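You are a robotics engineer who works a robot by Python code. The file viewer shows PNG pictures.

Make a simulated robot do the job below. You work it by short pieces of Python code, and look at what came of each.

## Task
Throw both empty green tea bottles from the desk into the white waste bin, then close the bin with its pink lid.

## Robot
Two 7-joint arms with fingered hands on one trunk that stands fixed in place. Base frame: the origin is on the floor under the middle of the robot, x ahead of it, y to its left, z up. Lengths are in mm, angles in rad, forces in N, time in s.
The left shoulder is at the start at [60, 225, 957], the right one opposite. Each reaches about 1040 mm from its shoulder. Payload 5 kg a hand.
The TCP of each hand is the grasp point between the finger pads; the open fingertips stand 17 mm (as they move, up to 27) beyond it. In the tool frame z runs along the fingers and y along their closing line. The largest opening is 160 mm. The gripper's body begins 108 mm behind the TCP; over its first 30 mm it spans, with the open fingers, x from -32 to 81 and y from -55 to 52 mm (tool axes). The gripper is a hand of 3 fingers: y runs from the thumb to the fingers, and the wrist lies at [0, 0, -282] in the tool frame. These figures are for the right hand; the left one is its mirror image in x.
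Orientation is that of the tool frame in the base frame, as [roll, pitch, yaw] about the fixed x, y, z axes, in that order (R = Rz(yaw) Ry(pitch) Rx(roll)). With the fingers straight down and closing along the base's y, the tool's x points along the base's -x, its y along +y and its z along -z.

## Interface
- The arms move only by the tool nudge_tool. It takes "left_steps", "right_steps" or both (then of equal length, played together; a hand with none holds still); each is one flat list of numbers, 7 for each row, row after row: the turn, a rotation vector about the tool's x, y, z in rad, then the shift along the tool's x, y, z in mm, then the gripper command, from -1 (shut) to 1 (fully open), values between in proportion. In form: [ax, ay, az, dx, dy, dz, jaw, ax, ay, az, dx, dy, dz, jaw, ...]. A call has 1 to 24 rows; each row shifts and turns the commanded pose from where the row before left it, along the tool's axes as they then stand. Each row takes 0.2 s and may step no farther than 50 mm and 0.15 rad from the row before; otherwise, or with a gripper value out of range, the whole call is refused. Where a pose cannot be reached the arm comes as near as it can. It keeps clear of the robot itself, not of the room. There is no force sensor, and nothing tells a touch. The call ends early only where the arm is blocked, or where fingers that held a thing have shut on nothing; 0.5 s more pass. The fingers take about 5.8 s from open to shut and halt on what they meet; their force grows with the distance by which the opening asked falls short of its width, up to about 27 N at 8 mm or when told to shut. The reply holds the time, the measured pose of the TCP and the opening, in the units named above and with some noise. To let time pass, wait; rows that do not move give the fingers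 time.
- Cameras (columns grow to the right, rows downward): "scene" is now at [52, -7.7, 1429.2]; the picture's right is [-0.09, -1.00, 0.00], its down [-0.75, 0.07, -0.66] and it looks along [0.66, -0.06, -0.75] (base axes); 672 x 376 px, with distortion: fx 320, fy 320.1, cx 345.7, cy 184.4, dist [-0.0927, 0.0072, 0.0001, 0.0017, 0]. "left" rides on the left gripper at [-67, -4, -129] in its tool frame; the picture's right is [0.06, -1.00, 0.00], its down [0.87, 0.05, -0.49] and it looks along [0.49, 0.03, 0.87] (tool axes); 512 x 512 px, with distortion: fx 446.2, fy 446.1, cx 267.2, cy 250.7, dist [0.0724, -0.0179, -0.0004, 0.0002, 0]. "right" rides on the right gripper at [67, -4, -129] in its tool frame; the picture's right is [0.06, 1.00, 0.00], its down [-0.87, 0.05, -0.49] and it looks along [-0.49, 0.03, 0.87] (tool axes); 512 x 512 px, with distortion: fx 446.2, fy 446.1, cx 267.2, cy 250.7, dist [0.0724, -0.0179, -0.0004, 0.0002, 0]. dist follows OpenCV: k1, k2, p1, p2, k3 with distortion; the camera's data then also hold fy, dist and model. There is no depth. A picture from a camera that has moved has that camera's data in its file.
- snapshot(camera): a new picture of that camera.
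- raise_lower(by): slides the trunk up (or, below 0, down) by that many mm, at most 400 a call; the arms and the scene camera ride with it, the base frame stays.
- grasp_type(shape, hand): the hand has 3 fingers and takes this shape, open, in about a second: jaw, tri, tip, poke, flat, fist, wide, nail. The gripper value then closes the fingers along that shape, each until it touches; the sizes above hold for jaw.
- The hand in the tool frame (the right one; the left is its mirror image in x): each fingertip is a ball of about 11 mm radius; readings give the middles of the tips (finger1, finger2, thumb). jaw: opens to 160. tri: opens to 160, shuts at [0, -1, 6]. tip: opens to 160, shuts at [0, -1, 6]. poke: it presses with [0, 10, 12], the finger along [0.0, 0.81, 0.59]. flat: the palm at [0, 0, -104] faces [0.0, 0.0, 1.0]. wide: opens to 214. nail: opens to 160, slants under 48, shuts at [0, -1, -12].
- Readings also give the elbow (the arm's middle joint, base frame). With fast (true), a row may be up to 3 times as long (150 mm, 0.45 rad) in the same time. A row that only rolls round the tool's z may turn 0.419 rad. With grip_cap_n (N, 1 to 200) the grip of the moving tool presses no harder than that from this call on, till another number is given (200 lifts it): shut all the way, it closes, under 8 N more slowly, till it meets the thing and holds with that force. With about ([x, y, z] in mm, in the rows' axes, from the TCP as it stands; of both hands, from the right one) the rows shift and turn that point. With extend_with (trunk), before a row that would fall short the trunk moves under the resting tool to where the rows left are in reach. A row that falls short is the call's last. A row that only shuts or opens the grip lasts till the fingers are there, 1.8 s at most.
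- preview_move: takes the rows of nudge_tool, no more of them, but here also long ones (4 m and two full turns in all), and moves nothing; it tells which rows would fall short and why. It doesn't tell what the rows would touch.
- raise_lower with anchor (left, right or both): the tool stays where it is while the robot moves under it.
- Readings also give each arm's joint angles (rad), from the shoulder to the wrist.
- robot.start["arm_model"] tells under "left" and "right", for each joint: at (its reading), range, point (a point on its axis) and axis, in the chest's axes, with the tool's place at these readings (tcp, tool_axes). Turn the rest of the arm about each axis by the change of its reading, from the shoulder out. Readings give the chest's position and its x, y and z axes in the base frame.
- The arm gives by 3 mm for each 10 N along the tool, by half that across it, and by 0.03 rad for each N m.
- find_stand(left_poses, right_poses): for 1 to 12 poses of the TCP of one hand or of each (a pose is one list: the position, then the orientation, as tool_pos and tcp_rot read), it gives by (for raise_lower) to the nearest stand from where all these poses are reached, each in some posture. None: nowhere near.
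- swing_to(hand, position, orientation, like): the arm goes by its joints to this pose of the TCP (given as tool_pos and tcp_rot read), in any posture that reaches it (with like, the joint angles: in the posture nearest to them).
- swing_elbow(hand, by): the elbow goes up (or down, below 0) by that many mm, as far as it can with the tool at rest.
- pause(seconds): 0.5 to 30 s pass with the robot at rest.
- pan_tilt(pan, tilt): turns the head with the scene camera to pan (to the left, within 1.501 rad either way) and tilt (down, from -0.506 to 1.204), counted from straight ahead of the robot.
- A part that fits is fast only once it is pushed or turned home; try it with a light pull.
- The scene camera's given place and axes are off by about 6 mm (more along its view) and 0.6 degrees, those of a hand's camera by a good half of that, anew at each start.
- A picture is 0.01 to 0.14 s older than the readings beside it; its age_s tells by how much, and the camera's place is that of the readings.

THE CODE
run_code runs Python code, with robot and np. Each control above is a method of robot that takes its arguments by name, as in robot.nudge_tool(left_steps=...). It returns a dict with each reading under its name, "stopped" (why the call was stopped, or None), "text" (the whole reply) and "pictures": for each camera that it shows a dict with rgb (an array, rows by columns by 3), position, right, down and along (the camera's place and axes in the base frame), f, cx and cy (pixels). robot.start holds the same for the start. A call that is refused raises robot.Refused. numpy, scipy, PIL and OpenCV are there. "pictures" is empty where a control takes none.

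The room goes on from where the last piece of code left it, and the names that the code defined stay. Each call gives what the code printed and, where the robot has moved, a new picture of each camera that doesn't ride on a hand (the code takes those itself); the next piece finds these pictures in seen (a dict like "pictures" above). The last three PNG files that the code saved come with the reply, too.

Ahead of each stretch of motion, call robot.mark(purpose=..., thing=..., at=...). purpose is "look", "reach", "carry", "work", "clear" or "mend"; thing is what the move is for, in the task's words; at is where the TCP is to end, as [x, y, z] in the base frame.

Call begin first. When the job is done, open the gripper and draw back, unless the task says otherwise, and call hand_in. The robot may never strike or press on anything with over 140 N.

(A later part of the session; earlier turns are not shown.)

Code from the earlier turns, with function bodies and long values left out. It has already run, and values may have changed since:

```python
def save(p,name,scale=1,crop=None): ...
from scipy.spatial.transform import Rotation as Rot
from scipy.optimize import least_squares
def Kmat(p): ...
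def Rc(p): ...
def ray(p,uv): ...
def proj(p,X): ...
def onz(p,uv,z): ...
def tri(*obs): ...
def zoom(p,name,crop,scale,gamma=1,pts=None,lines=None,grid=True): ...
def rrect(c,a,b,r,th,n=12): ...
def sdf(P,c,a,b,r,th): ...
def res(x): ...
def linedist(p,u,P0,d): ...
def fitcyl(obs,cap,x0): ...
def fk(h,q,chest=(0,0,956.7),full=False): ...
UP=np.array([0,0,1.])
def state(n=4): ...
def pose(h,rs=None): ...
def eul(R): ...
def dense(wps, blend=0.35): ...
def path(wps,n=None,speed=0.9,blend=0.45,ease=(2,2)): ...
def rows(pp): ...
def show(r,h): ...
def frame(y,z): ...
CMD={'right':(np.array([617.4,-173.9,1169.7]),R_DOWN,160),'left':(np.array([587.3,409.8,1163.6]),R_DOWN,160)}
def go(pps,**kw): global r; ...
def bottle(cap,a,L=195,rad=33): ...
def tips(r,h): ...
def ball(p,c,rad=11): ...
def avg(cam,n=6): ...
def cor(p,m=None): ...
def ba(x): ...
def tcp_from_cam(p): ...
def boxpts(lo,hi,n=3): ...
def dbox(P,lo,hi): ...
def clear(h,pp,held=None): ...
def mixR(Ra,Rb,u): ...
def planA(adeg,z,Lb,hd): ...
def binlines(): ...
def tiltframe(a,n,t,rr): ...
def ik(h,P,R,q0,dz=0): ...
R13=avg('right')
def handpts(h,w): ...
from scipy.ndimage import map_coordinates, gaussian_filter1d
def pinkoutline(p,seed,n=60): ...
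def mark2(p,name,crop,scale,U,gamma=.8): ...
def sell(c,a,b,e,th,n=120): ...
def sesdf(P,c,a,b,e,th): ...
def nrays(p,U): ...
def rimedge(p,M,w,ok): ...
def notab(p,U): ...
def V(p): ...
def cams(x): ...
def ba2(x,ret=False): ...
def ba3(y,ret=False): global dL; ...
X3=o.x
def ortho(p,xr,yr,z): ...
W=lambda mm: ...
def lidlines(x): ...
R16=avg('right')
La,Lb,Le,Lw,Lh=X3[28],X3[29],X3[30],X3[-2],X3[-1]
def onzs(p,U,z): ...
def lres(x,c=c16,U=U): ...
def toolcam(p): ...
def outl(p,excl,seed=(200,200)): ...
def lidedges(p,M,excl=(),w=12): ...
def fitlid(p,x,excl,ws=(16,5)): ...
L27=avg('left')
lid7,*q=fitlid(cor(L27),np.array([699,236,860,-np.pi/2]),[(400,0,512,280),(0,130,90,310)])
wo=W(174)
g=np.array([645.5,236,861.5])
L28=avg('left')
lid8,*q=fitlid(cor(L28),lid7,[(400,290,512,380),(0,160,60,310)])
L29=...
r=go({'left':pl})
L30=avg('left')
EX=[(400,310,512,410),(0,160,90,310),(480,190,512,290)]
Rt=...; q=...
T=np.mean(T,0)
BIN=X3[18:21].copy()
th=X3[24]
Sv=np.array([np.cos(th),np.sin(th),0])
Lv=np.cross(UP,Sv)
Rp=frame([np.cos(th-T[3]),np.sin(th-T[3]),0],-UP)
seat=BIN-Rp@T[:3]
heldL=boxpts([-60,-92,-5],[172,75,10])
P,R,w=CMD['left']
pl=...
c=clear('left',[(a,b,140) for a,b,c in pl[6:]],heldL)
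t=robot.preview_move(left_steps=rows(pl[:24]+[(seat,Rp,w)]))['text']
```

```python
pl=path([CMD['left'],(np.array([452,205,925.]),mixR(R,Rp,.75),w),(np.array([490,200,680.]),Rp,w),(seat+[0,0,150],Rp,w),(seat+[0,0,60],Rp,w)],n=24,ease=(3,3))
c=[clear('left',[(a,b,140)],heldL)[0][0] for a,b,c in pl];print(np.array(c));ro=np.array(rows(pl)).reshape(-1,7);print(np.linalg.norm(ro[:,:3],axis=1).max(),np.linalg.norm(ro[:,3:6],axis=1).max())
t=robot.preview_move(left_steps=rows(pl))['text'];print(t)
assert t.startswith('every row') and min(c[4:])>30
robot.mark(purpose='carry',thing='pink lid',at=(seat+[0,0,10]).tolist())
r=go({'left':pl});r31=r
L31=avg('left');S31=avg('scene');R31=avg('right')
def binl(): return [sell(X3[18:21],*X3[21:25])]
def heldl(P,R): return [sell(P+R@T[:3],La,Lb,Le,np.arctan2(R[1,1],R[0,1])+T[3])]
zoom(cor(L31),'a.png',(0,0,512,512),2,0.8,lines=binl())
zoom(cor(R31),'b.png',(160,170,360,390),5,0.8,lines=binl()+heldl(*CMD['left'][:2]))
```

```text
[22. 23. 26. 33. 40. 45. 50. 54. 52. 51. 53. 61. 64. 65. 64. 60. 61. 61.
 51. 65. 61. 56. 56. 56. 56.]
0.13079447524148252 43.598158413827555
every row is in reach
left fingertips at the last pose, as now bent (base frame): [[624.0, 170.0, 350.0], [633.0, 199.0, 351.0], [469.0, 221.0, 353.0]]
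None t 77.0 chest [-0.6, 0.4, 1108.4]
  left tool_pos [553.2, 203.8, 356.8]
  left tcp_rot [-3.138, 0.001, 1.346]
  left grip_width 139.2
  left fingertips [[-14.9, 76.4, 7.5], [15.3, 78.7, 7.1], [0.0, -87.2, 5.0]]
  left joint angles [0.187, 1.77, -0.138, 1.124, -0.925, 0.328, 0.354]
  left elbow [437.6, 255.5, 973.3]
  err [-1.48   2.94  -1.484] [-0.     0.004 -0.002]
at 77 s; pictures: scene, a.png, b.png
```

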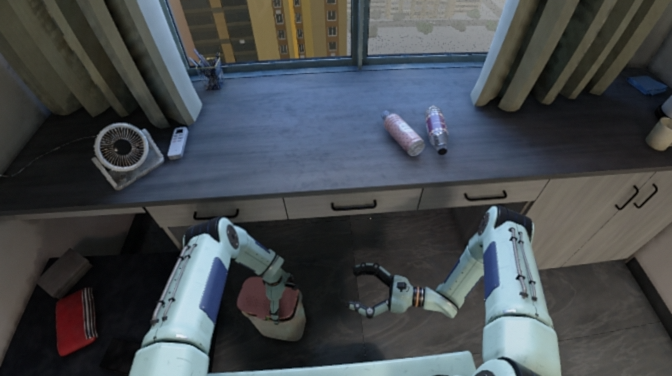

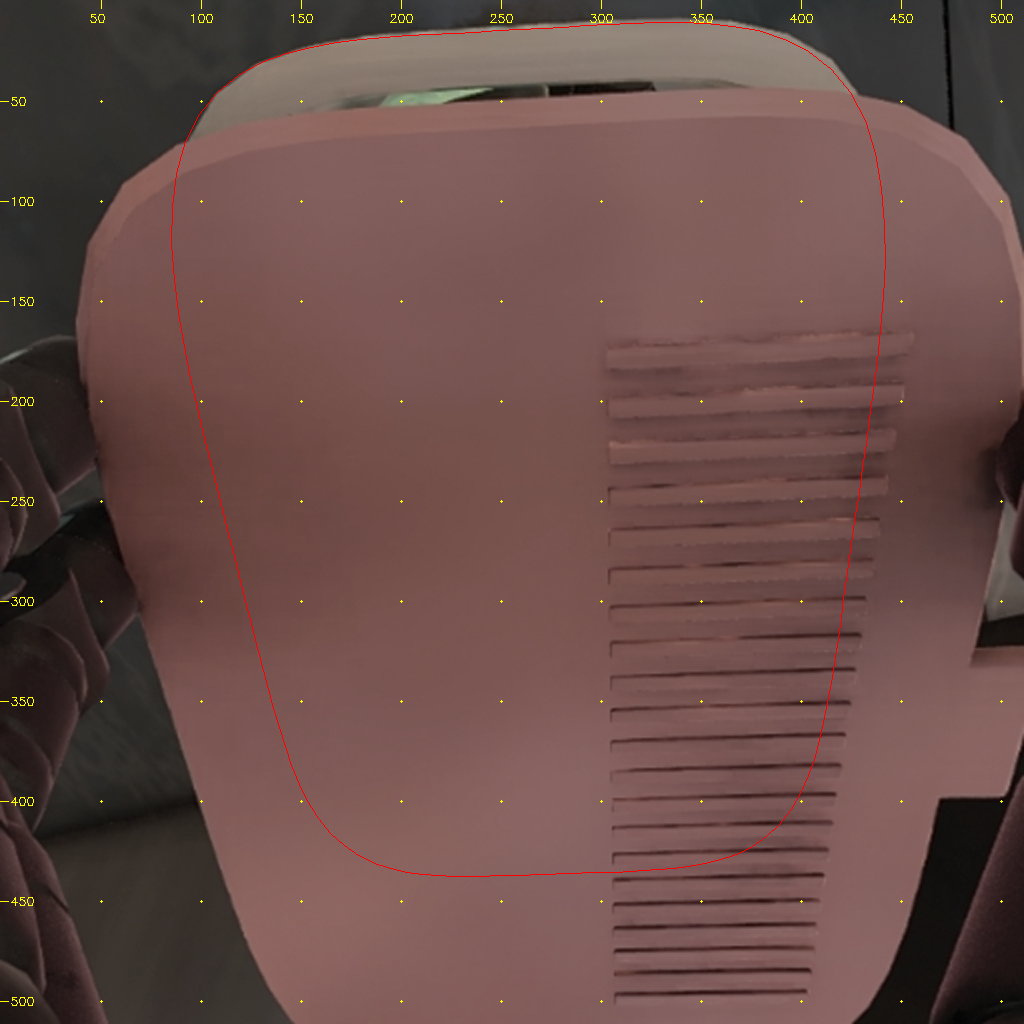

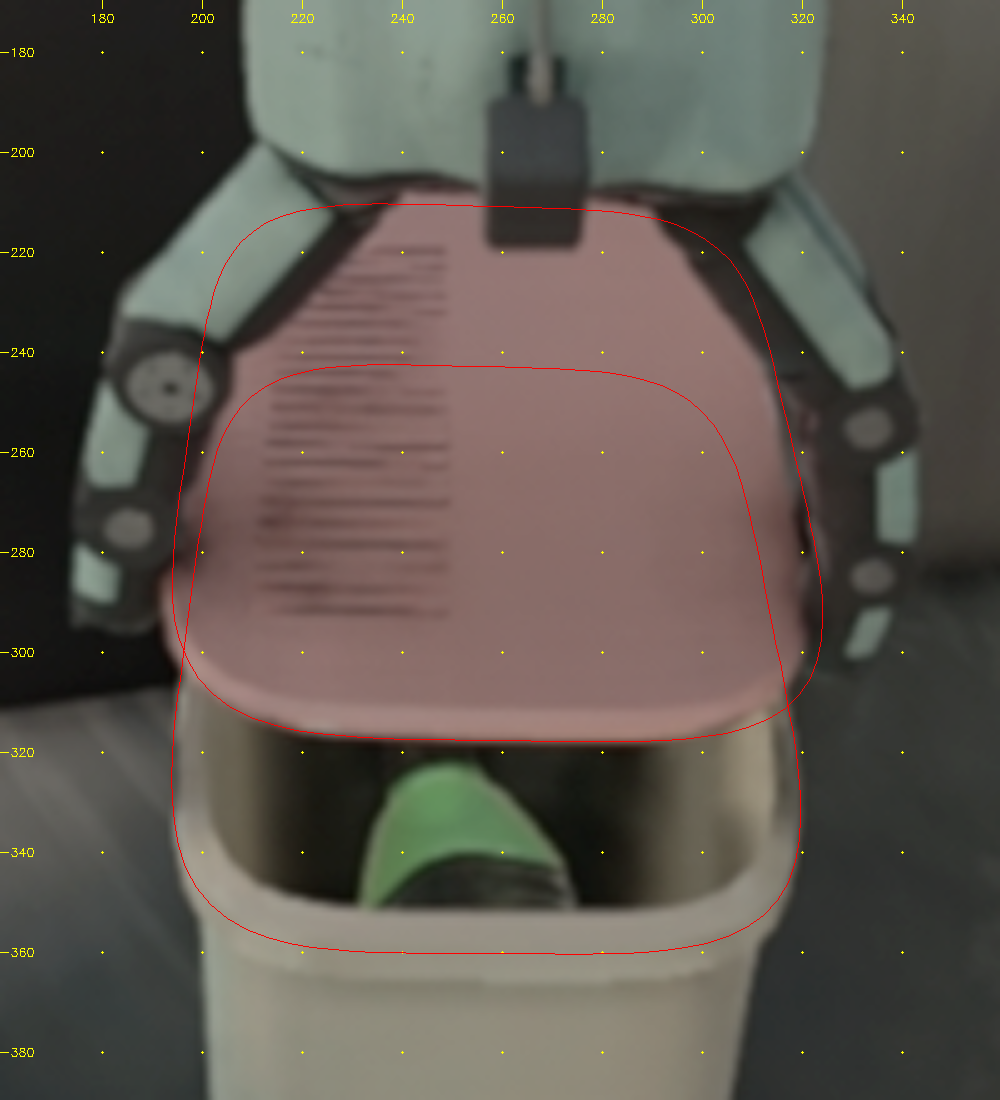

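```python
def edges2(p,M,ok,w,chan):
    c=proj(p,M);Tn=np.roll(c,-1,0)-np.roll(c,1,0);N=np.c_[Tn[:,1],-Tn[:,0]];N/=np.linalg.norm(N,axis=1)[:,None]
    N*=np.sign(((c-proj(p,M.mean(0))[0])*N).sum(1))[:,None]
    cc=(M-p['position'])@Rc(p).T;vis=(cc[:,2]>0)&(np.abs(cc[:,:2]).max(1)<cc[:,2]*1.1)
    g=p['rgb'].astype(float)@np.array(chan,float);H,Wd=g.shape;out=[];ts=np.arange(-w,w+.01,.1)
    for i in np.where(vis)[0]:
        q=c[i]+ts[:,None]*N[i]
        if q.min()<1 or q[:,0].max()>Wd-2 or q[:,1].max()>H-2 or not ok(*c[i]):continue
        d=np.gradient(gaussian_filter1d(map_coordinates(g,[q[:,1],q[:,0]],order=1),5));k=np.argmin(d)
        if 2<k<len(ts)-3 and d[k]<-.5: out.append(q[k])
    return np.array(out)
Ba,Bb,Be=X3[21:24]
def fitbin(p,ok,free=3,x=None):
    x=np.r_[BIN[:2],th] if x is None else x
    for w in(5,3):
        U=edges2(p,sell([*x[:2],BIN[2]],Ba,Bb,Be,x[2],200)[:-1],ok,w,[0,1,0])
        o=least_squares(lambda y:np.r_[sesdf(onzs(p,U,BIN[2]),y[:2],Ba,Bb,Be,y[2]),(y[2]-th)*100],x,loss='soft_l1',f_scale=.4);x=o.x
    return x,len(U),o.fun.std().round(2)
def fitlid2(p,x,ok,zw=0,chan=(1,-1,0)):
    x0=x.copy()
    for w in(9,3):
        U=edges2(p,sell(x[:3],La,Lb,Le,x[3],200)[:-1],ok,w,chan)
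        o=least_squares(lambda y:np.r_[lres(y,p,U),(y[2]-x0[2])*zw,(y[3]-x0[3])*zw*3],x,loss='soft_l1',f_scale=.4);x=o.x
    return x,len(U),o.fun.std().round(2)
okL=lambda u,v:not any(a<u<e and b<v<d for a,b,e,d in EX)
def rel(l,b): return np.r_[(l[:2]-b[:2])@np.c_[Sv,Lv][:2],l[2]-BIN[2],l[3]-b[2]]
P,Rt=tcp_from_cam(L31);print(P)
l,*q=fitlid2(cor(L31),np.r_[P+Rt@T[:3],th],okL);b,*q2=fitbin(cor(L31),lambda u,v:v<(64 if u<250 else 42));print(l,q,b,q2,'rel',rel(l,b),Rt.T@(l[:3]-P))
l2,*q=fitlid2(cor(R31),l,lambda u,v:v>297 or (v<215 and (240<u<255 or 278<u<288)),zw=30);b2,*q2=fitbin(cor(R16),lambda u,v:v<332);print(l2,q,b2,q2,'rel',rel(l2,b2))
print(R31['position'],R16['position'],R31['along'],R16['along'],np.abs(R31['rgb'][345:490,190:320].astype(float)-R16['rgb'][345:490,190:320]).mean())
```

```text
[551.779 203.057 357.152]
[561.392 258.459 355.917  -0.235] [100, np.float64(0.27)] [563.584 255.967  -0.238] [48, np.float64(0.13)] rel [-2.721  1.901 58.248  0.004] [56.16  -2.803  1.206]
[562.779 258.007 355.915  -0.246] [66, np.float64(0.73)] [565.667 257.674  -0.241] [137, np.float64(0.28)] rel [-2.885 -0.361 58.246 -0.005]
[ 431.9 -186.5  681.8] [ 431.9 -186.5  681.9] [ 0.26   0.784 -0.563] [ 0.26   0.784 -0.563] 9.18206896551724
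at 77 s; pictures: none, as the robot has not moved
```

```python
T=np.r_[Rt.T@(l[:3]-P),T[3]]
Rq=Rot.from_rotvec(-Sv*np.radians(5.3)).as_matrix()@Rp;print(Rq[:,0])
q1=seat+2.8*Sv-1.5*Lv;q1[2]=328
pl=path([CMD['left'],(q1,Rq,w)],n=4,ease=(1,2))
t=robot.preview_move(left_steps=rows(pl+[(q1-[0,0,12],Rq,w)]))['text'];print(t)
assert t.startswith('every row') and Rq[2,0]<0
r=go({'left':pl});print(tips(r,'left'))
L32=avg('left');R32=avg('right');S32=avg('scene')
def untilt(p,Rm,c):
    q=dict(p);q['position']=Rm.T@(p['position']-c)+c
    for k in('right','down','along'):q[k]=Rm.T@p[k]
    return q
def measure(Lp,Rp_):
    P,Rt=tcp_from_cam(Lp);c=P+Rt@T[:3];Rm=Rq@Rp.T
    l,*q=fitlid2(untilt(cor(Lp),Rm,c),np.r_[c,th],okL);print('left lid',l,q)
    vv=proj(cor(Rp_),c-Lv*85+[0,0,8])[0][1]
    l2,*q=fitlid2(untilt(cor(Rp_),Rm,c),l,lambda u,v:v>vv,zw=30);print(l2,q,'rel right',rel(l2,b2));print('rel left(old bin)',rel(l,b))
    return l
l=measure(L32,R32)
zoom(cor(L32),'a.png',(0,0,512,256),3,0.8,lines=[sell([*b[:2],BIN[2]],Ba,Bb,Be,b[2])])
zoom(cor(R32),'b.png',(160,190,360,390),5,0.8)
```

```text
[ 0.22   0.971 -0.092]
every row is in reach
left fingertips at the last pose, as now bent (base frame): [[626.0, 168.0, 310.0], [636.0, 196.0, 307.0], [470.0, 219.0, 311.0]]
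None t 78.2 chest [-0.5, 0.5, 1108.4]
  left tool_pos [554.5, 198.9, 325.6]
  left tcp_rot [-3.136, 0.091, 1.345]
  left grip_width 139.2
  left fingertips [[-14.9, 76.4, 7.5], [15.3, 78.7, 7.1], [0.0, -87.2, 5.0]]
  left joint angles [0.346, 1.859, 0.028, 0.939, -0.927, 0.452, 0.073]
  left elbow [409.8, 293.6, 920.7]
  err [-2.545  0.161 -2.4  ] [ 0.002  0.004 -0.003]
[[625.435 166.641 319.06 ]
 [634.42  195.472 316.701]
 [469.396 218.029 321.106]]
left lid [562.939 255.209 320.191  -0.235] [102, np.float64(0.28)]
[564.965 254.043 320.19   -0.245] [57, np.float64(0.59)] rel right [ 0.179 -3.694 22.521 -0.005]
rel left(old bin) [-0.448 -0.889 22.522  0.003]
at 78 s; pictures: scene, a.png, b.png
```

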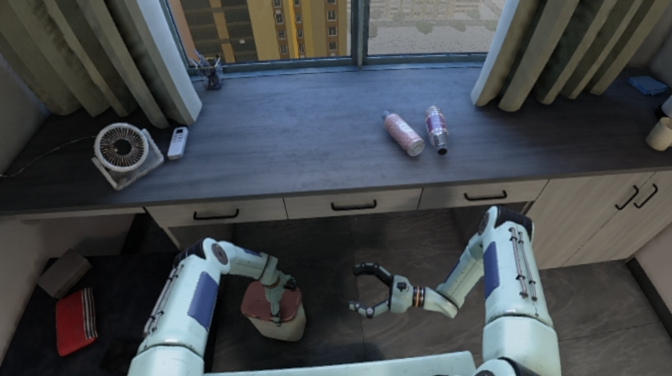

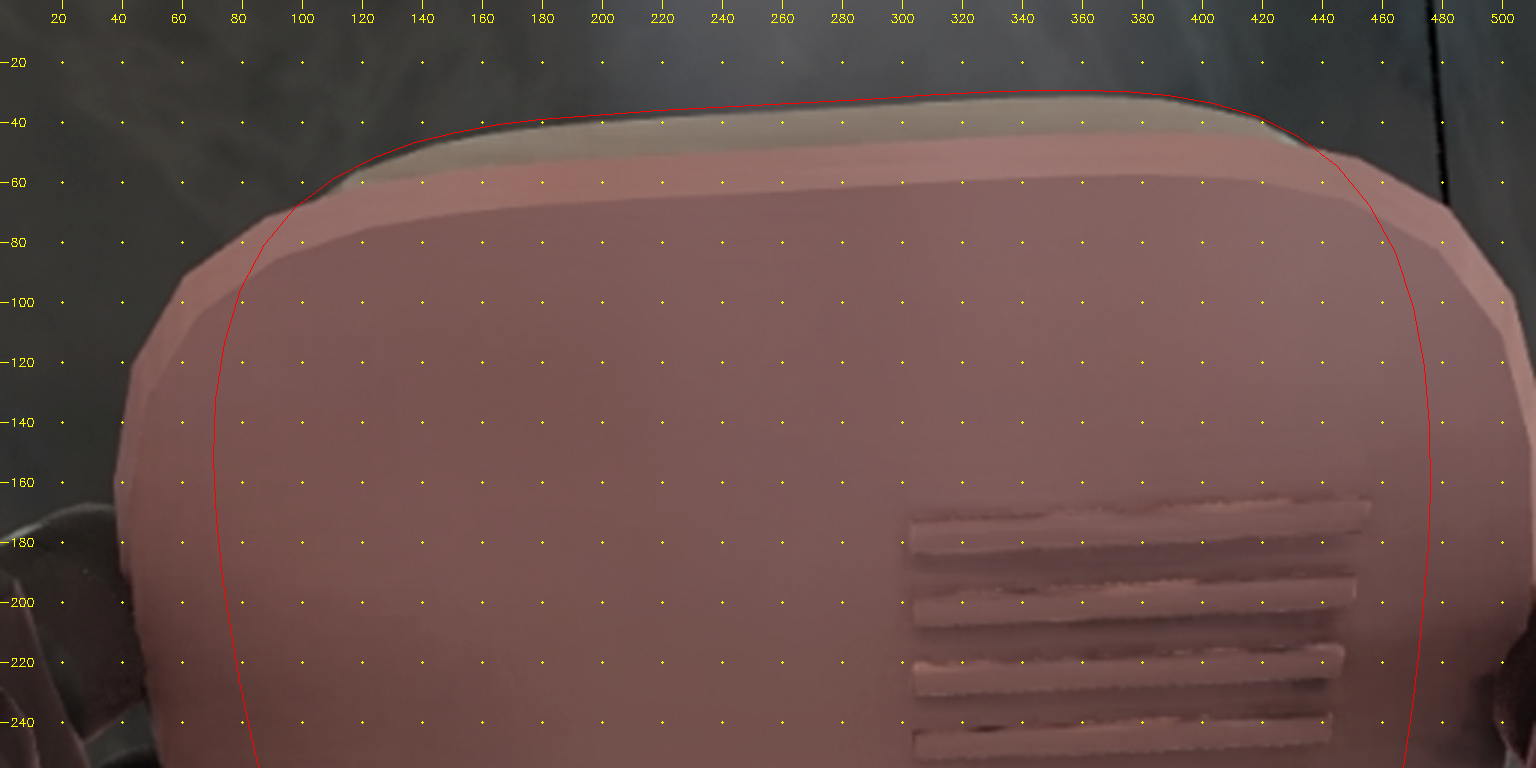

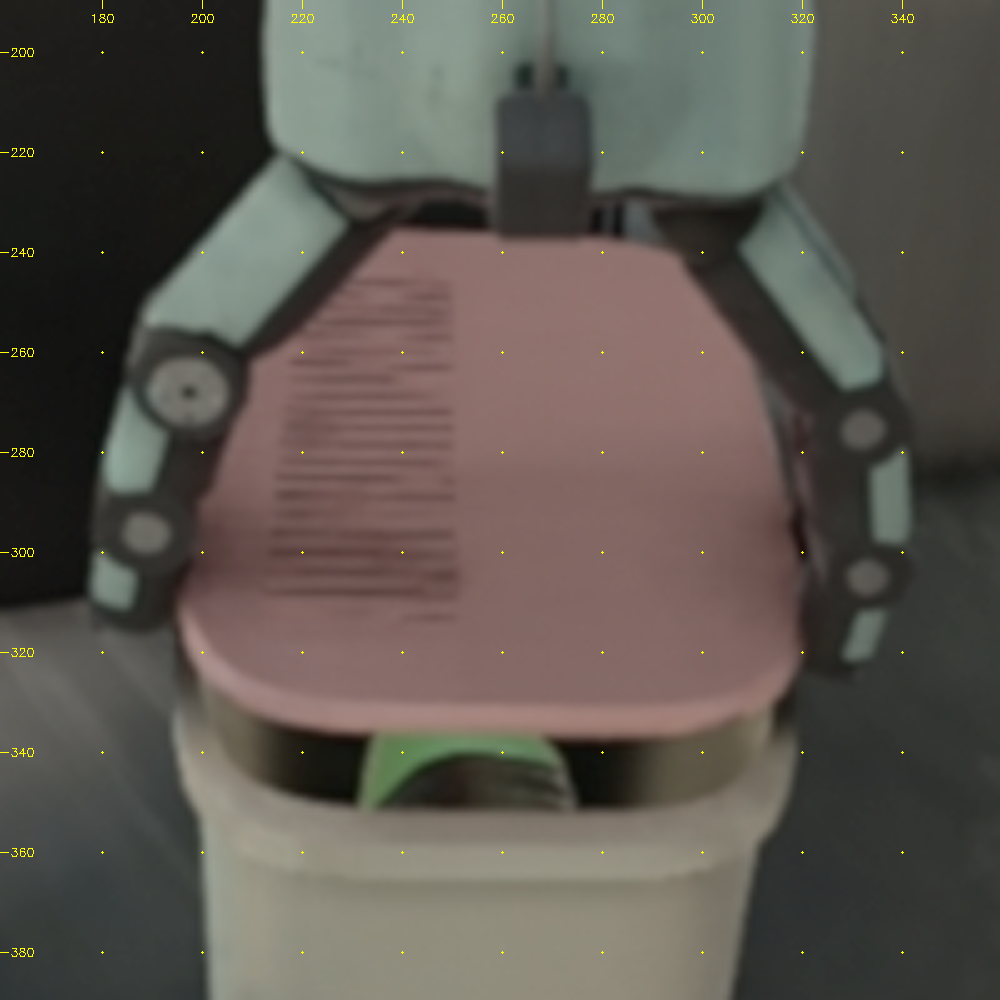

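```python
q2=q1+1.8*Lv+[0,0,-8.5]
pl=[CMD['left'],(q1+1.8*Lv+[0,0,-3],Rq,w),(q1+1.8*Lv+[0,0,-6.5],Rq,w),(q2,Rq,w)]
r=go({'left':pl});print(tips(r,'left'))
L33=avg('left');R33=avg('right');S33=avg('scene')
l=measure(L33,R33)
zoom(cor(L33),'a.png',(0,0,512,256),3,0.8,lines=[sell([*b[:2],BIN[2]],Ba,Bb,Be,b[2])])
zoom(cor(R33),'b.png',(160,190,360,390),5,0.8,lines=[sell([*b2[:2],BIN[2]],Ba,Bb,Be,b2[2])])
```

```text
None t 79.1 chest [-0.5, 0.5, 1108.4]
  left tool_pos [555.6, 203.6, 318.3]
  left tcp_rot [-3.138, 0.091, 1.343]
  left grip_width 139.1
  left fingertips [[-14.9, 76.4, 7.5], [15.3, 78.7, 7.1], [0.0, -87.2, 5.0]]
  left joint angles [0.36, 1.885, 0.038, 0.892, -0.925, 0.469, 0.038]
  left elbow [408.5, 289.0, 912.3]
  err [-1.871  3.112 -1.2  ] [ 0.002  0.002 -0.005]
[[626.489 171.209 311.912]
 [635.531 200.022 309.557]
 [470.54  222.882 313.633]]
left lid [562.993 257.324 311.8    -0.24 ] [101, np.float64(0.21)]
[565.713 257.11  311.8    -0.244] [56, np.float64(0.84)] rel right [ 0.179 -0.537 14.131 -0.003]
rel left(old bin) [-0.896  1.178 14.131 -0.001]
at 79 s; pictures: scene, a.png, b.png
```

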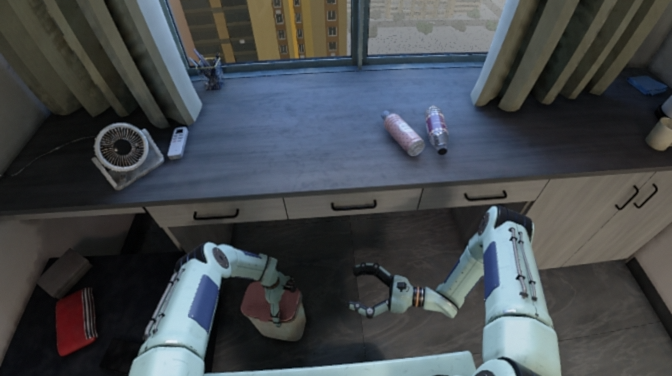

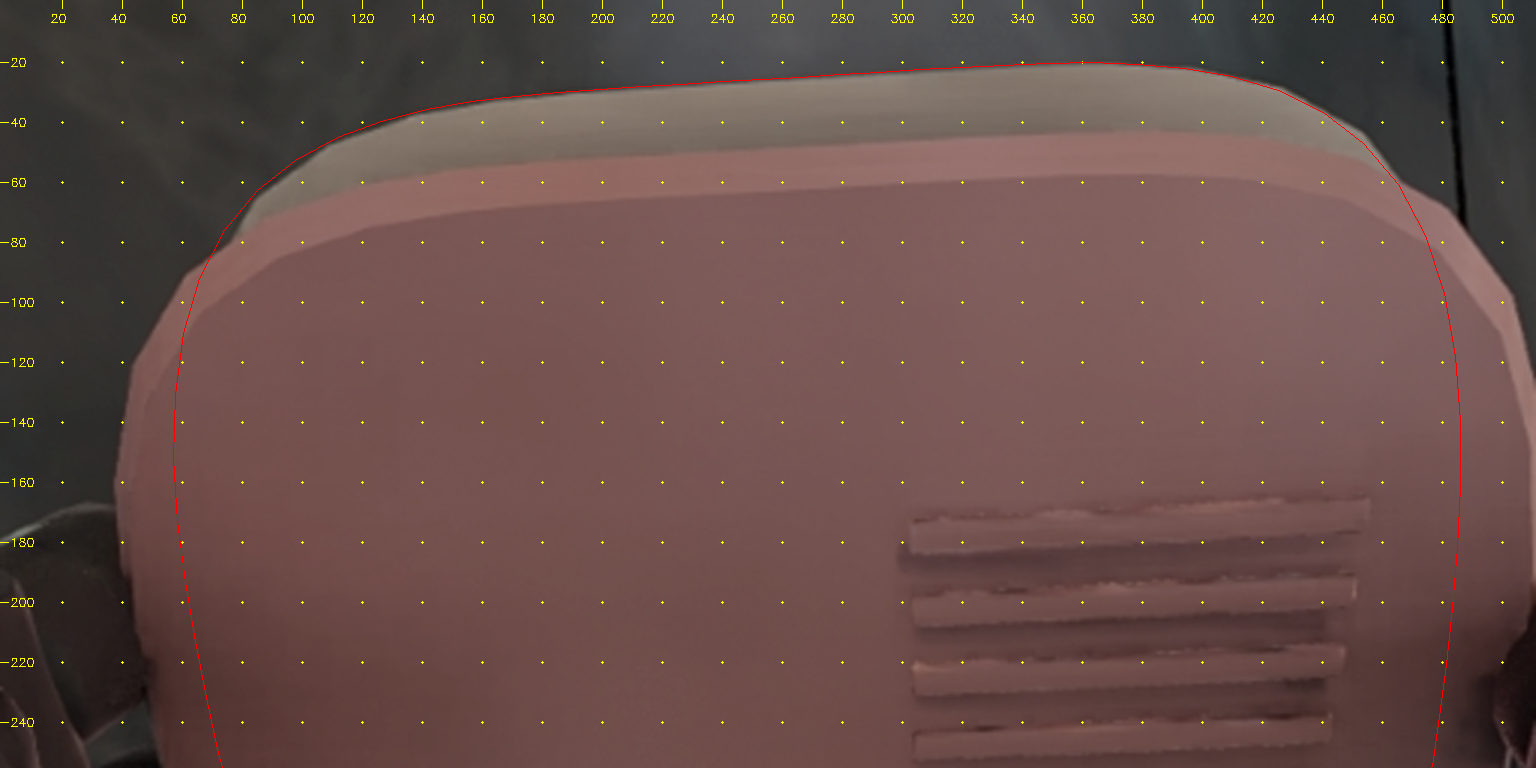

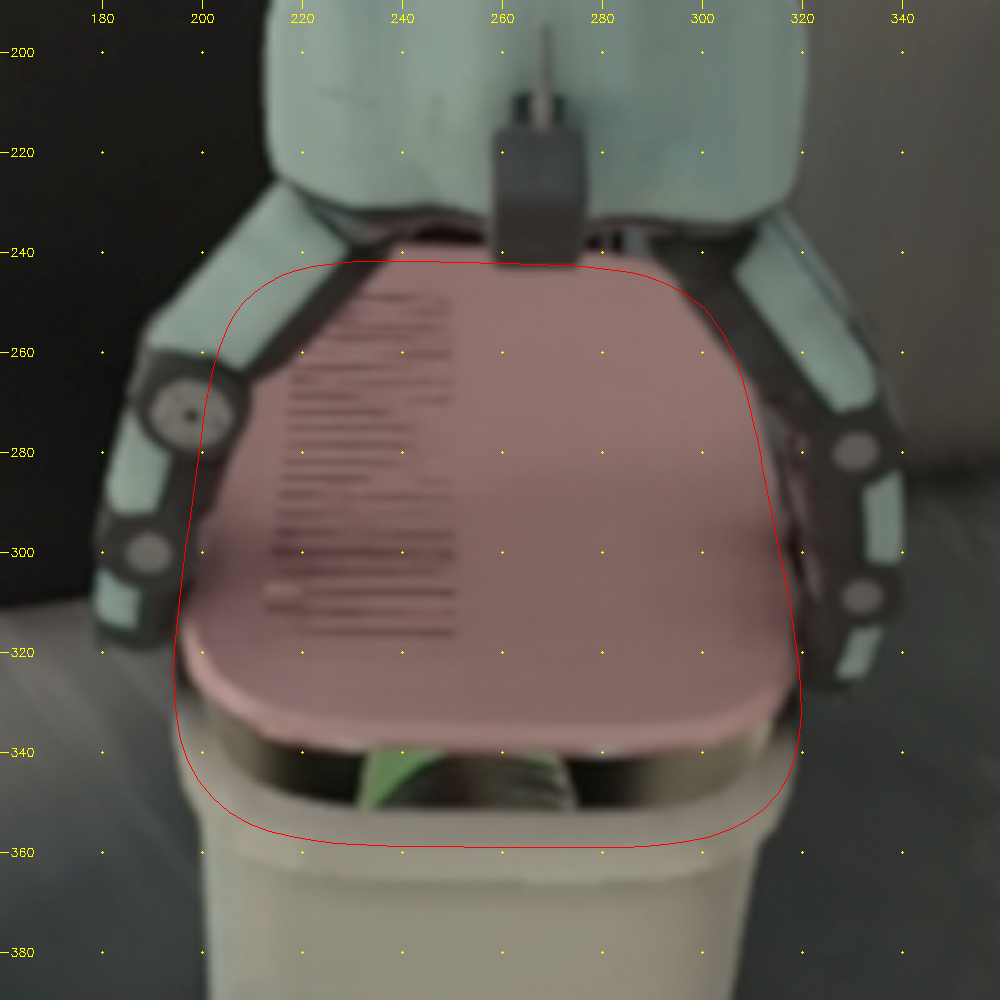

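```python
q3=q2-0.7*Lv+0.3*Sv+[0,0,-2]
robot.mark(purpose='carry',thing='pink lid',at=q3.tolist())
r=go({'left':[CMD['left'],(q3,Rq,w),(q3,Rq,W(166))]});print(tips(r,'left'))
L34=avg('left');R34=avg('right');S34=avg('scene')
zoom(cor(L34),'a.png',(0,0,512,512),2,0.8)
zoom(cor(R34),'b.png',(160,190,360,390),5,0.8)
zoom(cor(S34),'c.png',(225,260,325,350),10,0.6)
```

```text
None t 81.0 chest [-0.6, 0.5, 1108.4]
  left tool_pos [556.1, 200.8, 316.4]
  left tcp_rot [-3.138, 0.09, 1.343]
  left grip_width 160.4
  left fingertips [[-14.8, 94.5, 4.8], [15.4, 94.2, 4.7], [-0.9, -95.3, 2.5]]
  left joint angles [0.358, 1.892, 0.04, 0.881, -0.925, 0.473, 0.037]
  left elbow [405.5, 289.2, 907.7]
  err [-1.497  1.063 -1.1  ] [ 0.003  0.001 -0.005]
[[644.708 164.654 312.612]
 [651.211 194.031 309.998]
 [463.008 221.262 314.332]]
at 81 s; pictures: scene, a.png, b.png, c.png
```

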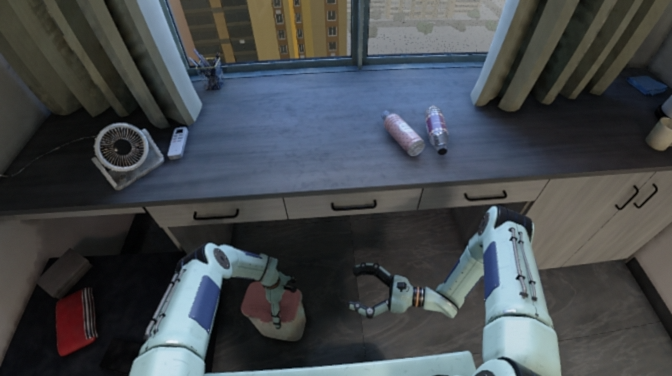

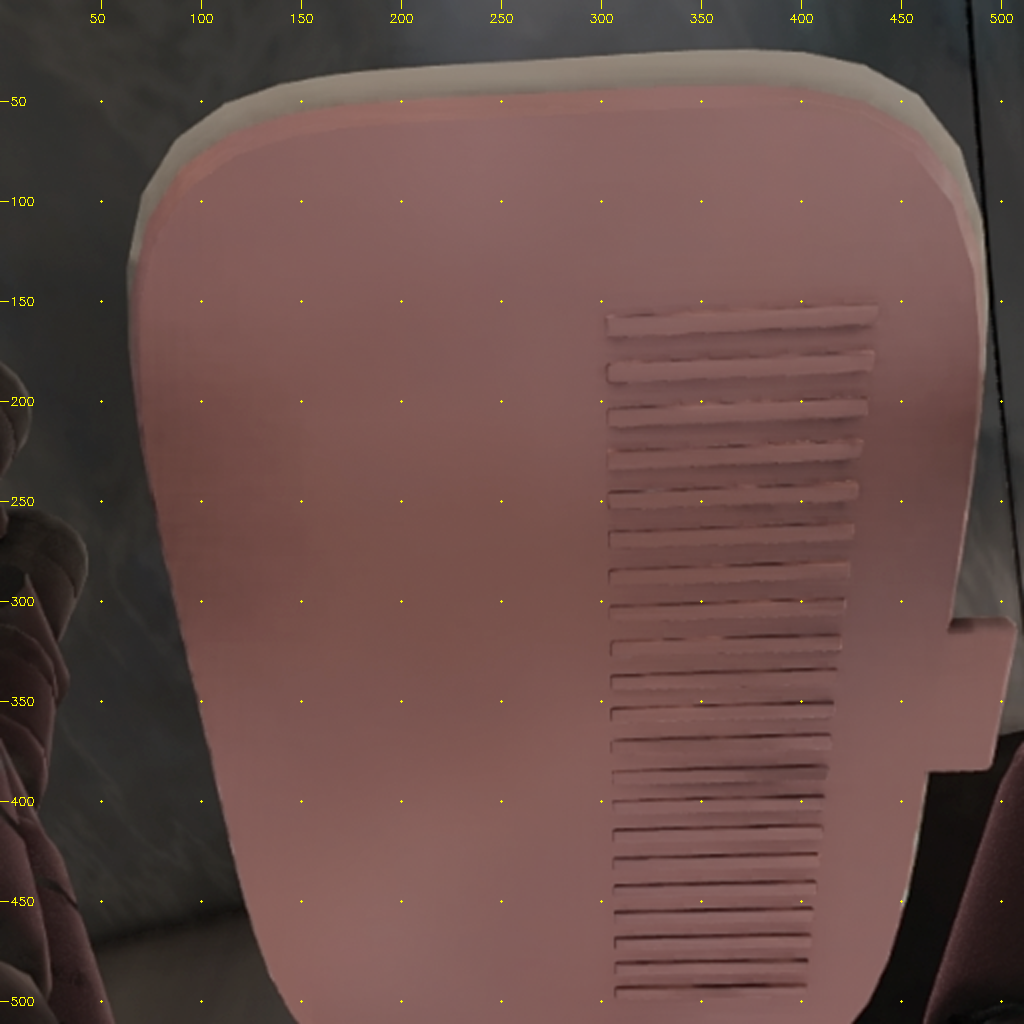

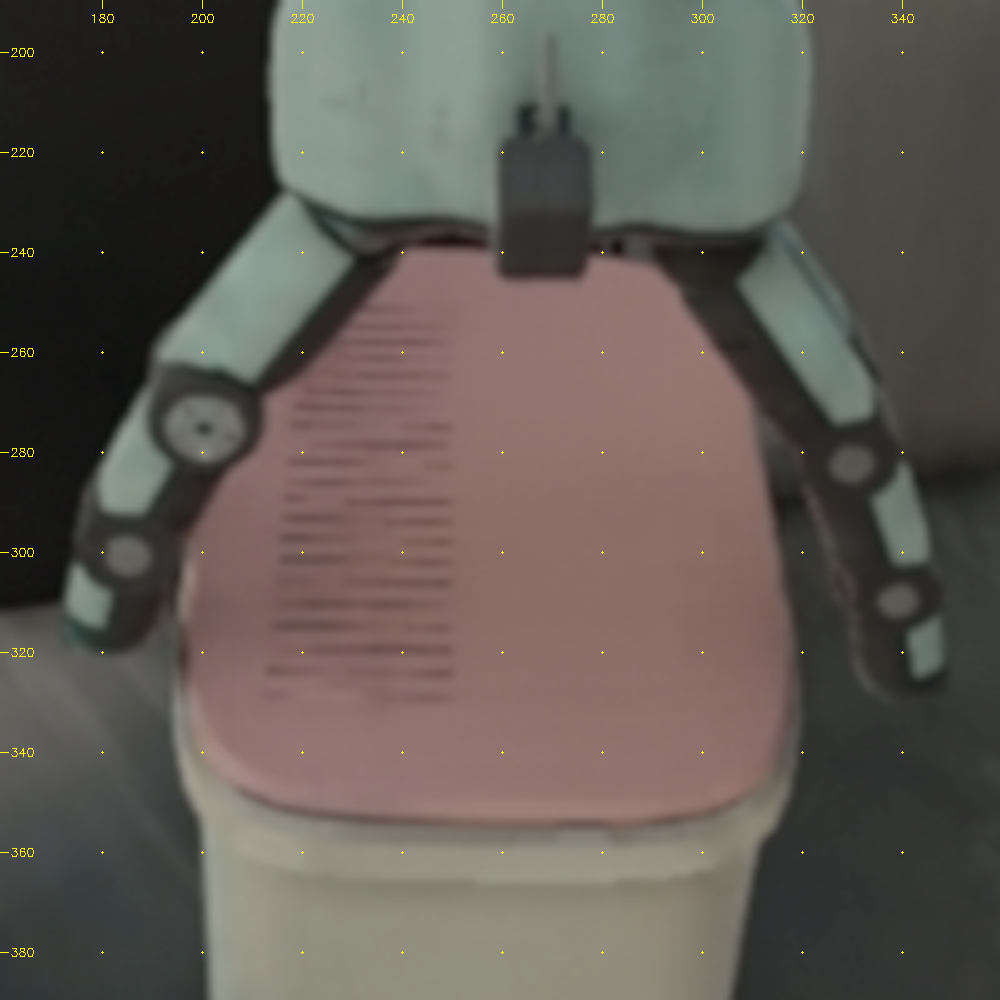

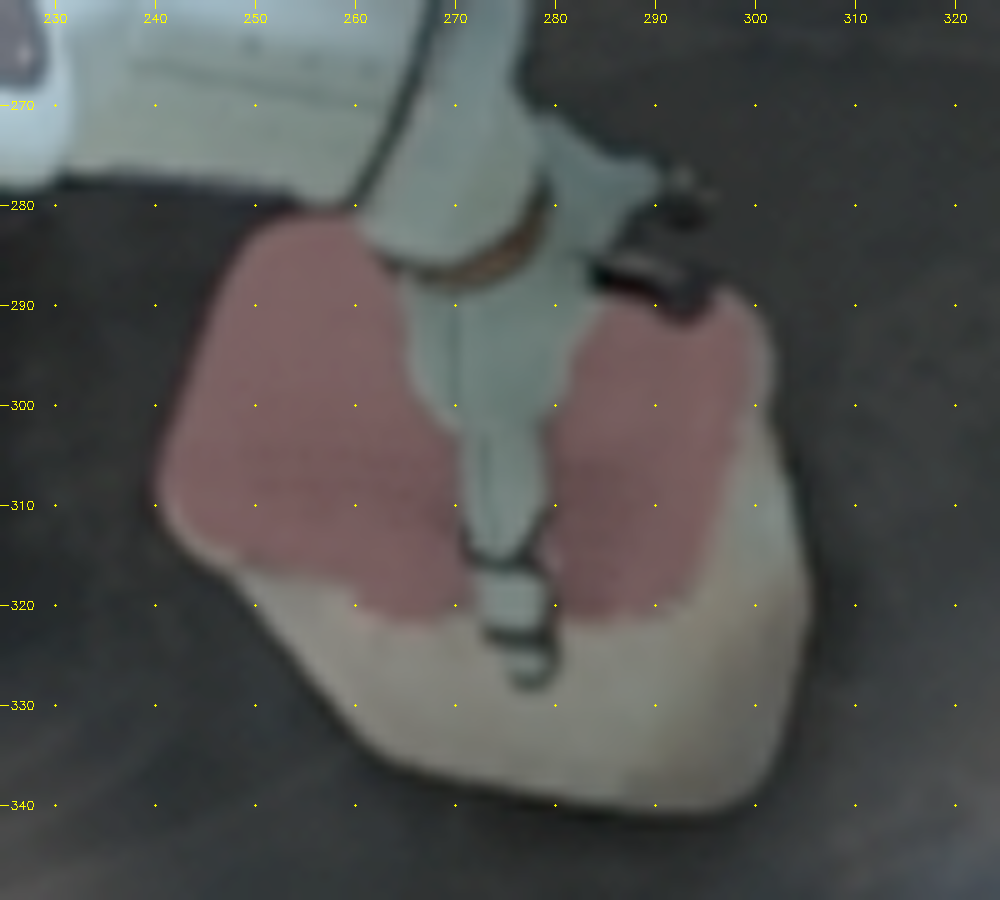

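```python
def fit6(obs,x0):
    x=np.r_[x0,0,0]
    for w_ in(7,3):
        Rm=Rot.from_rotvec(Sv*x[4]+Lv*x[5]).as_matrix();M=(sell(x[:3],La,Lb,Le,x[3],240)[:-1]-x[:3])@Rm.T+x[:3]
        Us=[edges2(p,M,ok,w_,(1,-1,0)) for p,ok in obs]
        def res(y):
            Rm=Rot.from_rotvec(Sv*y[4]+Lv*y[5]).as_matrix()
            return np.concatenate([lres(y[:4],untilt(p,Rm,y[:3]),U) for (p,ok),U in zip(obs,Us)])
        o=least_squares(res,x,loss='soft_l1',f_scale=.4);x=o.x
    return x,o.fun.std().round(2)
ok34=lambda u,v:not(u>440 and 295<v<395)
x,s=fit6([(cor(L34),ok34)],np.r_[BIN,th]);print(x,s,rel(x,b))
print('held, level, for reference',fit6([(cor(L31),okL)],np.array([561.4,258.5,356,th])))
b34=fitbin(cor(L34),lambda u,v:v<110,x=b);print(b34,rel(x,b34[0]))
print(fitlid2(cor(L34),np.r_[BIN,th],ok34))
l2=fitlid2(cor(R34),np.r_[b2[:2],BIN[2]+1,th],lambda u,v:v>325 or (u>305 and v>285) or (v<246 and (240<u<255 or 280<u<288)),zw=30);print(l2,rel(l2[0],b2))
zoom(cor(R34),'b.png',(185,300,330,380),9,0.8,lines=[sell([*b2[:2],BIN[2]+1],La,Lb,Le,b2[2])])
```

```text
[565.701 257.721 302.075  -0.248  -0.003   0.005] 0.15 [ 1.641  2.206  4.406 -0.009]
held, level, for reference (array([561.337, 258.399, 356.395,  -0.239,  -0.014,   0.005]), np.float64(0.12))
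(array([564.36 , 257.735,  -0.238]), 20, np.float64(0.19)) [ 1.306  0.304  4.406 -0.01 ]
(array([565.531, 257.726, 302.057,  -0.248]), 134, np.float64(0.18))
(array([567.509, 258.585, 298.67 ,  -0.261]), 89, np.float64(0.55)) [ 1.574  1.321  1.001 -0.02 ]
at 81 s; pictures: b.png
```

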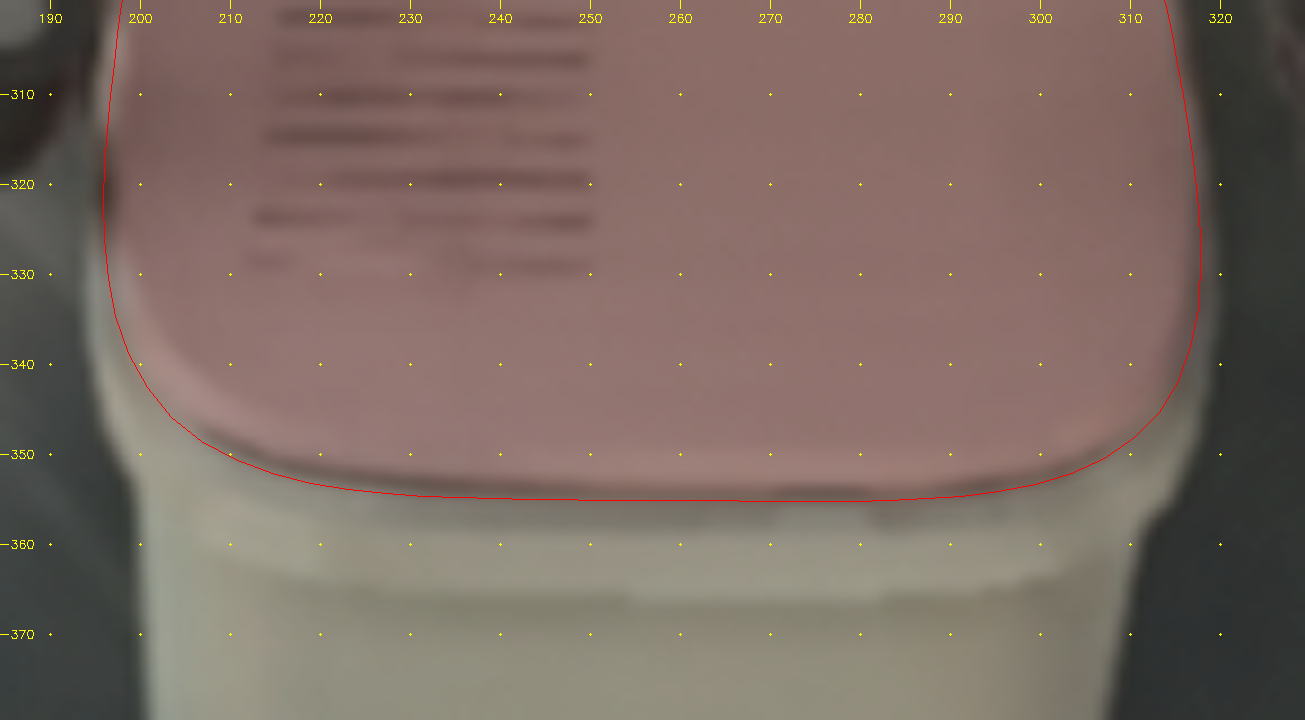

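```python
x34=x
pc=np.array([566.5,256.5,317.5]);wp=W(100)
robot.mark(purpose='work',thing='pink lid',at=pc.tolist())
P,R,w0=CMD['left']
pa=path([CMD['left'],(P+[0,0,32],mixR(R,Rp,.3),w0),(pc+[0,0,28],Rp,w0),(pc+[0,0,16],Rp,w0)],n=13,ease=(1,3))
pa=[(a,b_,w0 if i<3 else wp) for i,(a,b_,c) in enumerate(pa)]+[(pc+[0,0,dz],Rp,wp) for dz in(13,10,7,4,2,0)]
print([round(a[2]) for a,_,_ in pa])
t=robot.preview_move(left_steps=rows(pa))['text'];print(t)
assert t.startswith('every row')
r=go({'left':pa});print(tips(r,'left'))
L35=avg('left');R35=avg('right')
zoom(cor(L35),'a.png',(0,0,512,512),2,0.8)
zoom(cor(R35),'b.png',(185,300,330,380),9,0.8,lines=[sell([*b2[:2],BIN[2]+1],La,Lb,Le,b2[2])])
```

```text
[318, 322, 331, 340, 346, 348, 348, 348, 347, 346, 345, 340, 336, 334, 330, 328, 324, 322, 320, 318]
every row is in reach
left fingertips at the last pose, as now bent (base frame): [[653.0, 222.0, 312.0], [660.0, 251.0, 312.0], [472.0, 279.0, 314.0]]
None t 85.3 chest [-1.3, -1.2, 1107.8]
  left tool_pos [567.7, 256.7, 323.9]
  left tcp_rot [3.132, -0.002, 1.348]
  left grip_width 97.7
  left fingertips [[-15.8, 59.8, 5.8], [14.9, 59.2, 6.7], [0.0, -63.3, 4.6]]
  left joint angles [0.351, 1.852, -0.061, 0.902, -0.925, 0.431, 0.101]
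  left elbow [410.1, 293.9, 924.2]
  err [1.2 0.2 6.4] [-0.   -0.01 -0.  ]
[[622.585 228.076 318.642]
 [628.792 258.149 317.798]
 [506.013 270.686 318.693]]
at 85 s; pictures: scene, a.png, b.png
```

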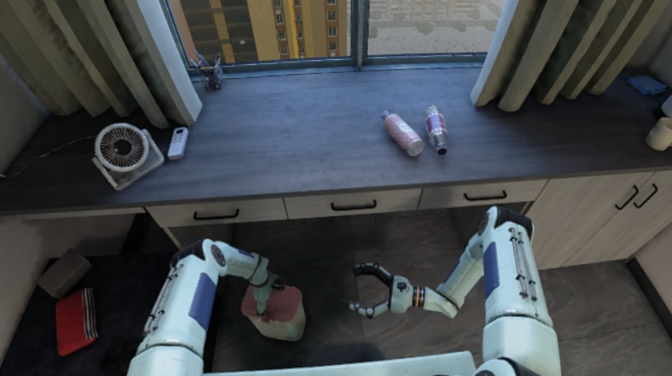

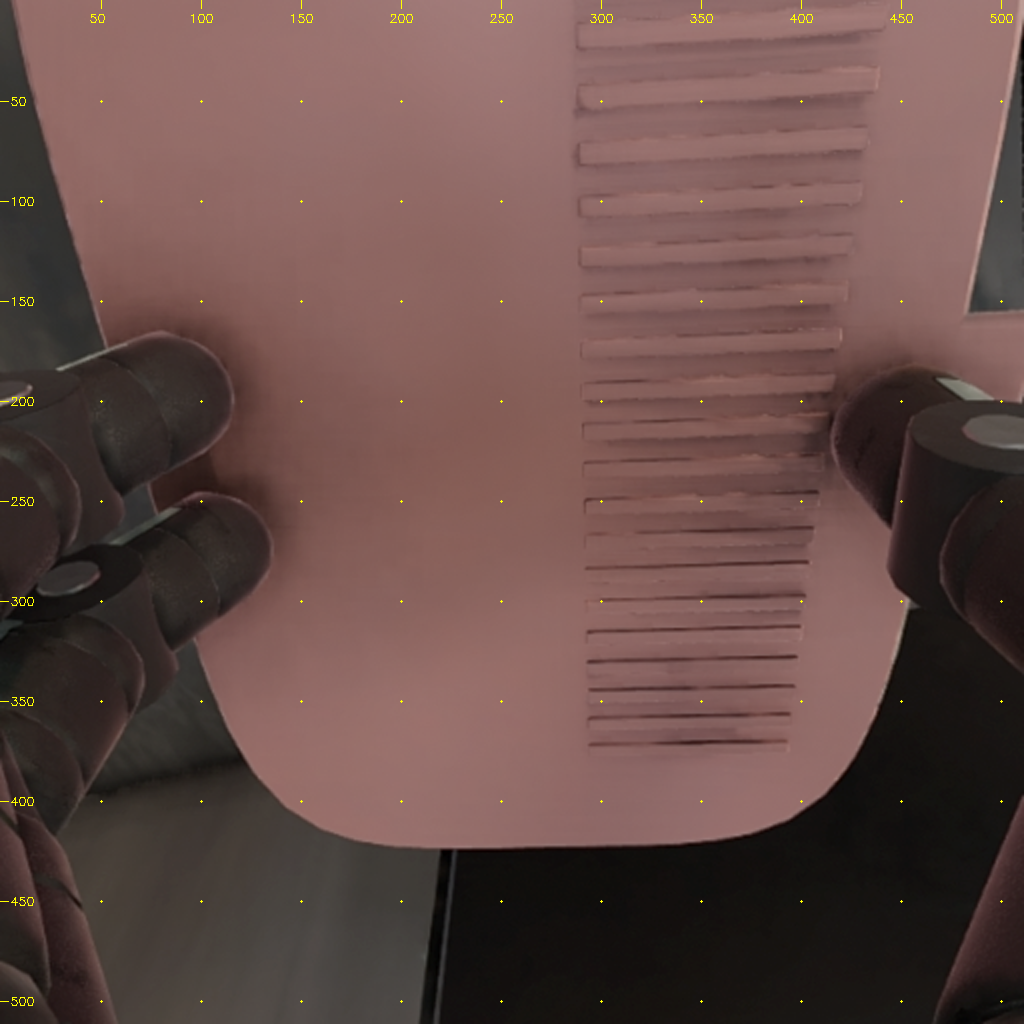

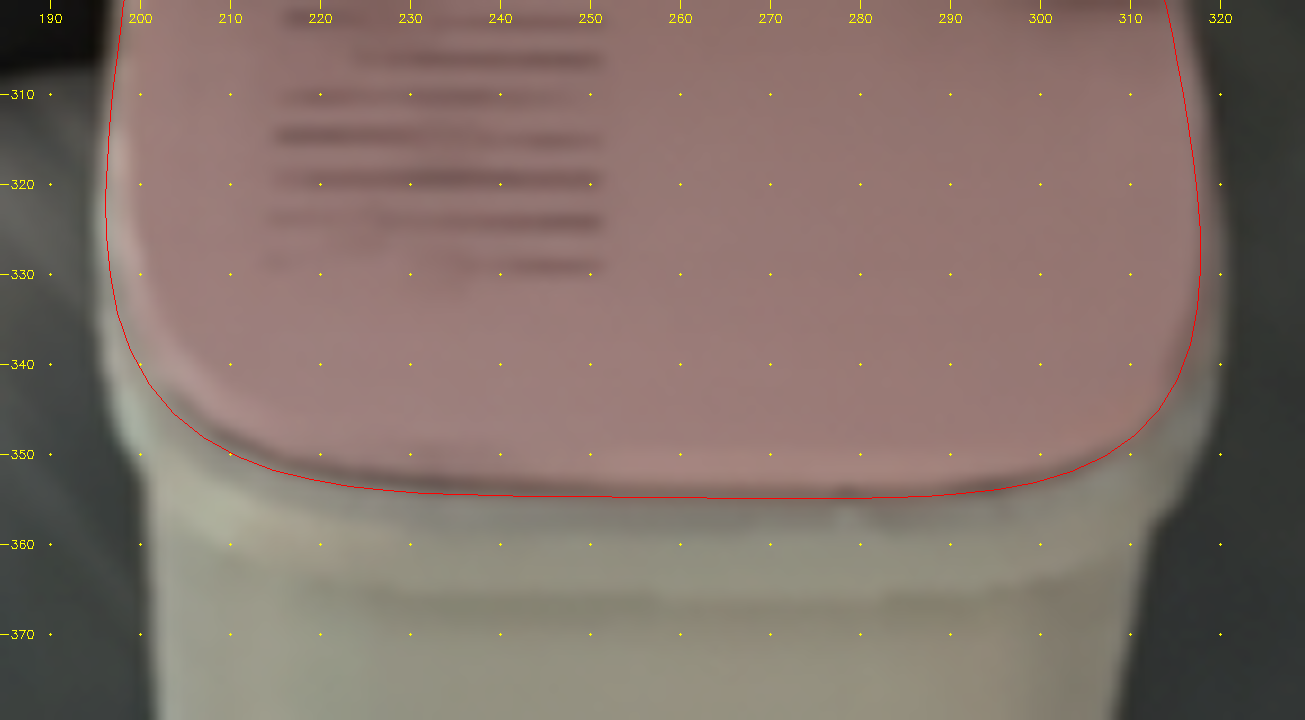

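```python
robot.mark(purpose='work',thing='pink lid',at=(pc+[-1,0,-6]).tolist())
r=go({'left':[CMD['left'],(pc+[-.5,0,-3],Rp,wp),(pc+[-1,0,-6],Rp,wp)]});print(tips(r,'left'))
R36=avg('right')
for p in(R13,R34,R35,R36):
    im=p['rgb'].astype(float)[344:370,240:268].mean(1);print(np.round(im[:,0]).astype(int),np.round(im[:,0]-im[:,1]).astype(int),sep='\n')
zoom(cor(R36),'b.png',(185,300,330,380),9,0.8)
```

```text
None t 86.3 chest [-2.4, 0.5, 1108.3]
  left tool_pos [568.1, 256.7, 323.8]
  left tcp_rot [3.13, -0.001, 1.348]
  left grip_width 97.4
  left fingertips [[-15.8, 59.8, 5.8], [14.3, 59.0, 6.1], [0.0, -63.3, 4.6]]
  left joint angles [0.354, 1.855, -0.058, 0.895, -0.923, 0.435, 0.093]
  left elbow [409.0, 296.8, 921.8]
  err [ 2.6  0.2 12.3] [-0.002 -0.012 -0.   ]
[[622.994 228.068 318.678]
 [628.868 257.601 318.399]
 [506.422 270.679 318.467]]
[ 33  30  30  30  31  32  37  61 107 142 152 152 153 153 151 145 141 141
 142 143 143 136 125 121 123 126]
[-26 -26 -26 -26 -25 -23 -20 -14  -7  -3  -1   0   1   1   2   4   5   5
   4   4   3   3   3   4   4   4]
[128 128 129 130 130 132 136 138 134 120 101  99 102 103 109 123 131 133
 134 134 134 130 121 115 115 118]
[32 32 32 32 32 32 32 32 31 28 22 14  8  5  5  5  5  5  5  5  4  3  4  4
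  4  5]
[138 138 138 139 139 140 143 143 140 124 105 106 109 109 111 117 123 126
 127 128 129 125 119 116 118 121]
[33 33 32 33 33 33 33 33 32 28 22 13  7  4  3  2  2  2  3  3  4  4  4  4
  4  4]
[130 130 131 131 131 133 136 137 134 120 101  99 103 103 105 112 118 119
 120 121 122 120 114 111 111 114]
[31 31 31 31 31 31 31 31 30 28 21 13  7  4  3  2  2  2  3  3  4  4  4  4
  4  4]
at 86 s; pictures: scene, b.png
```

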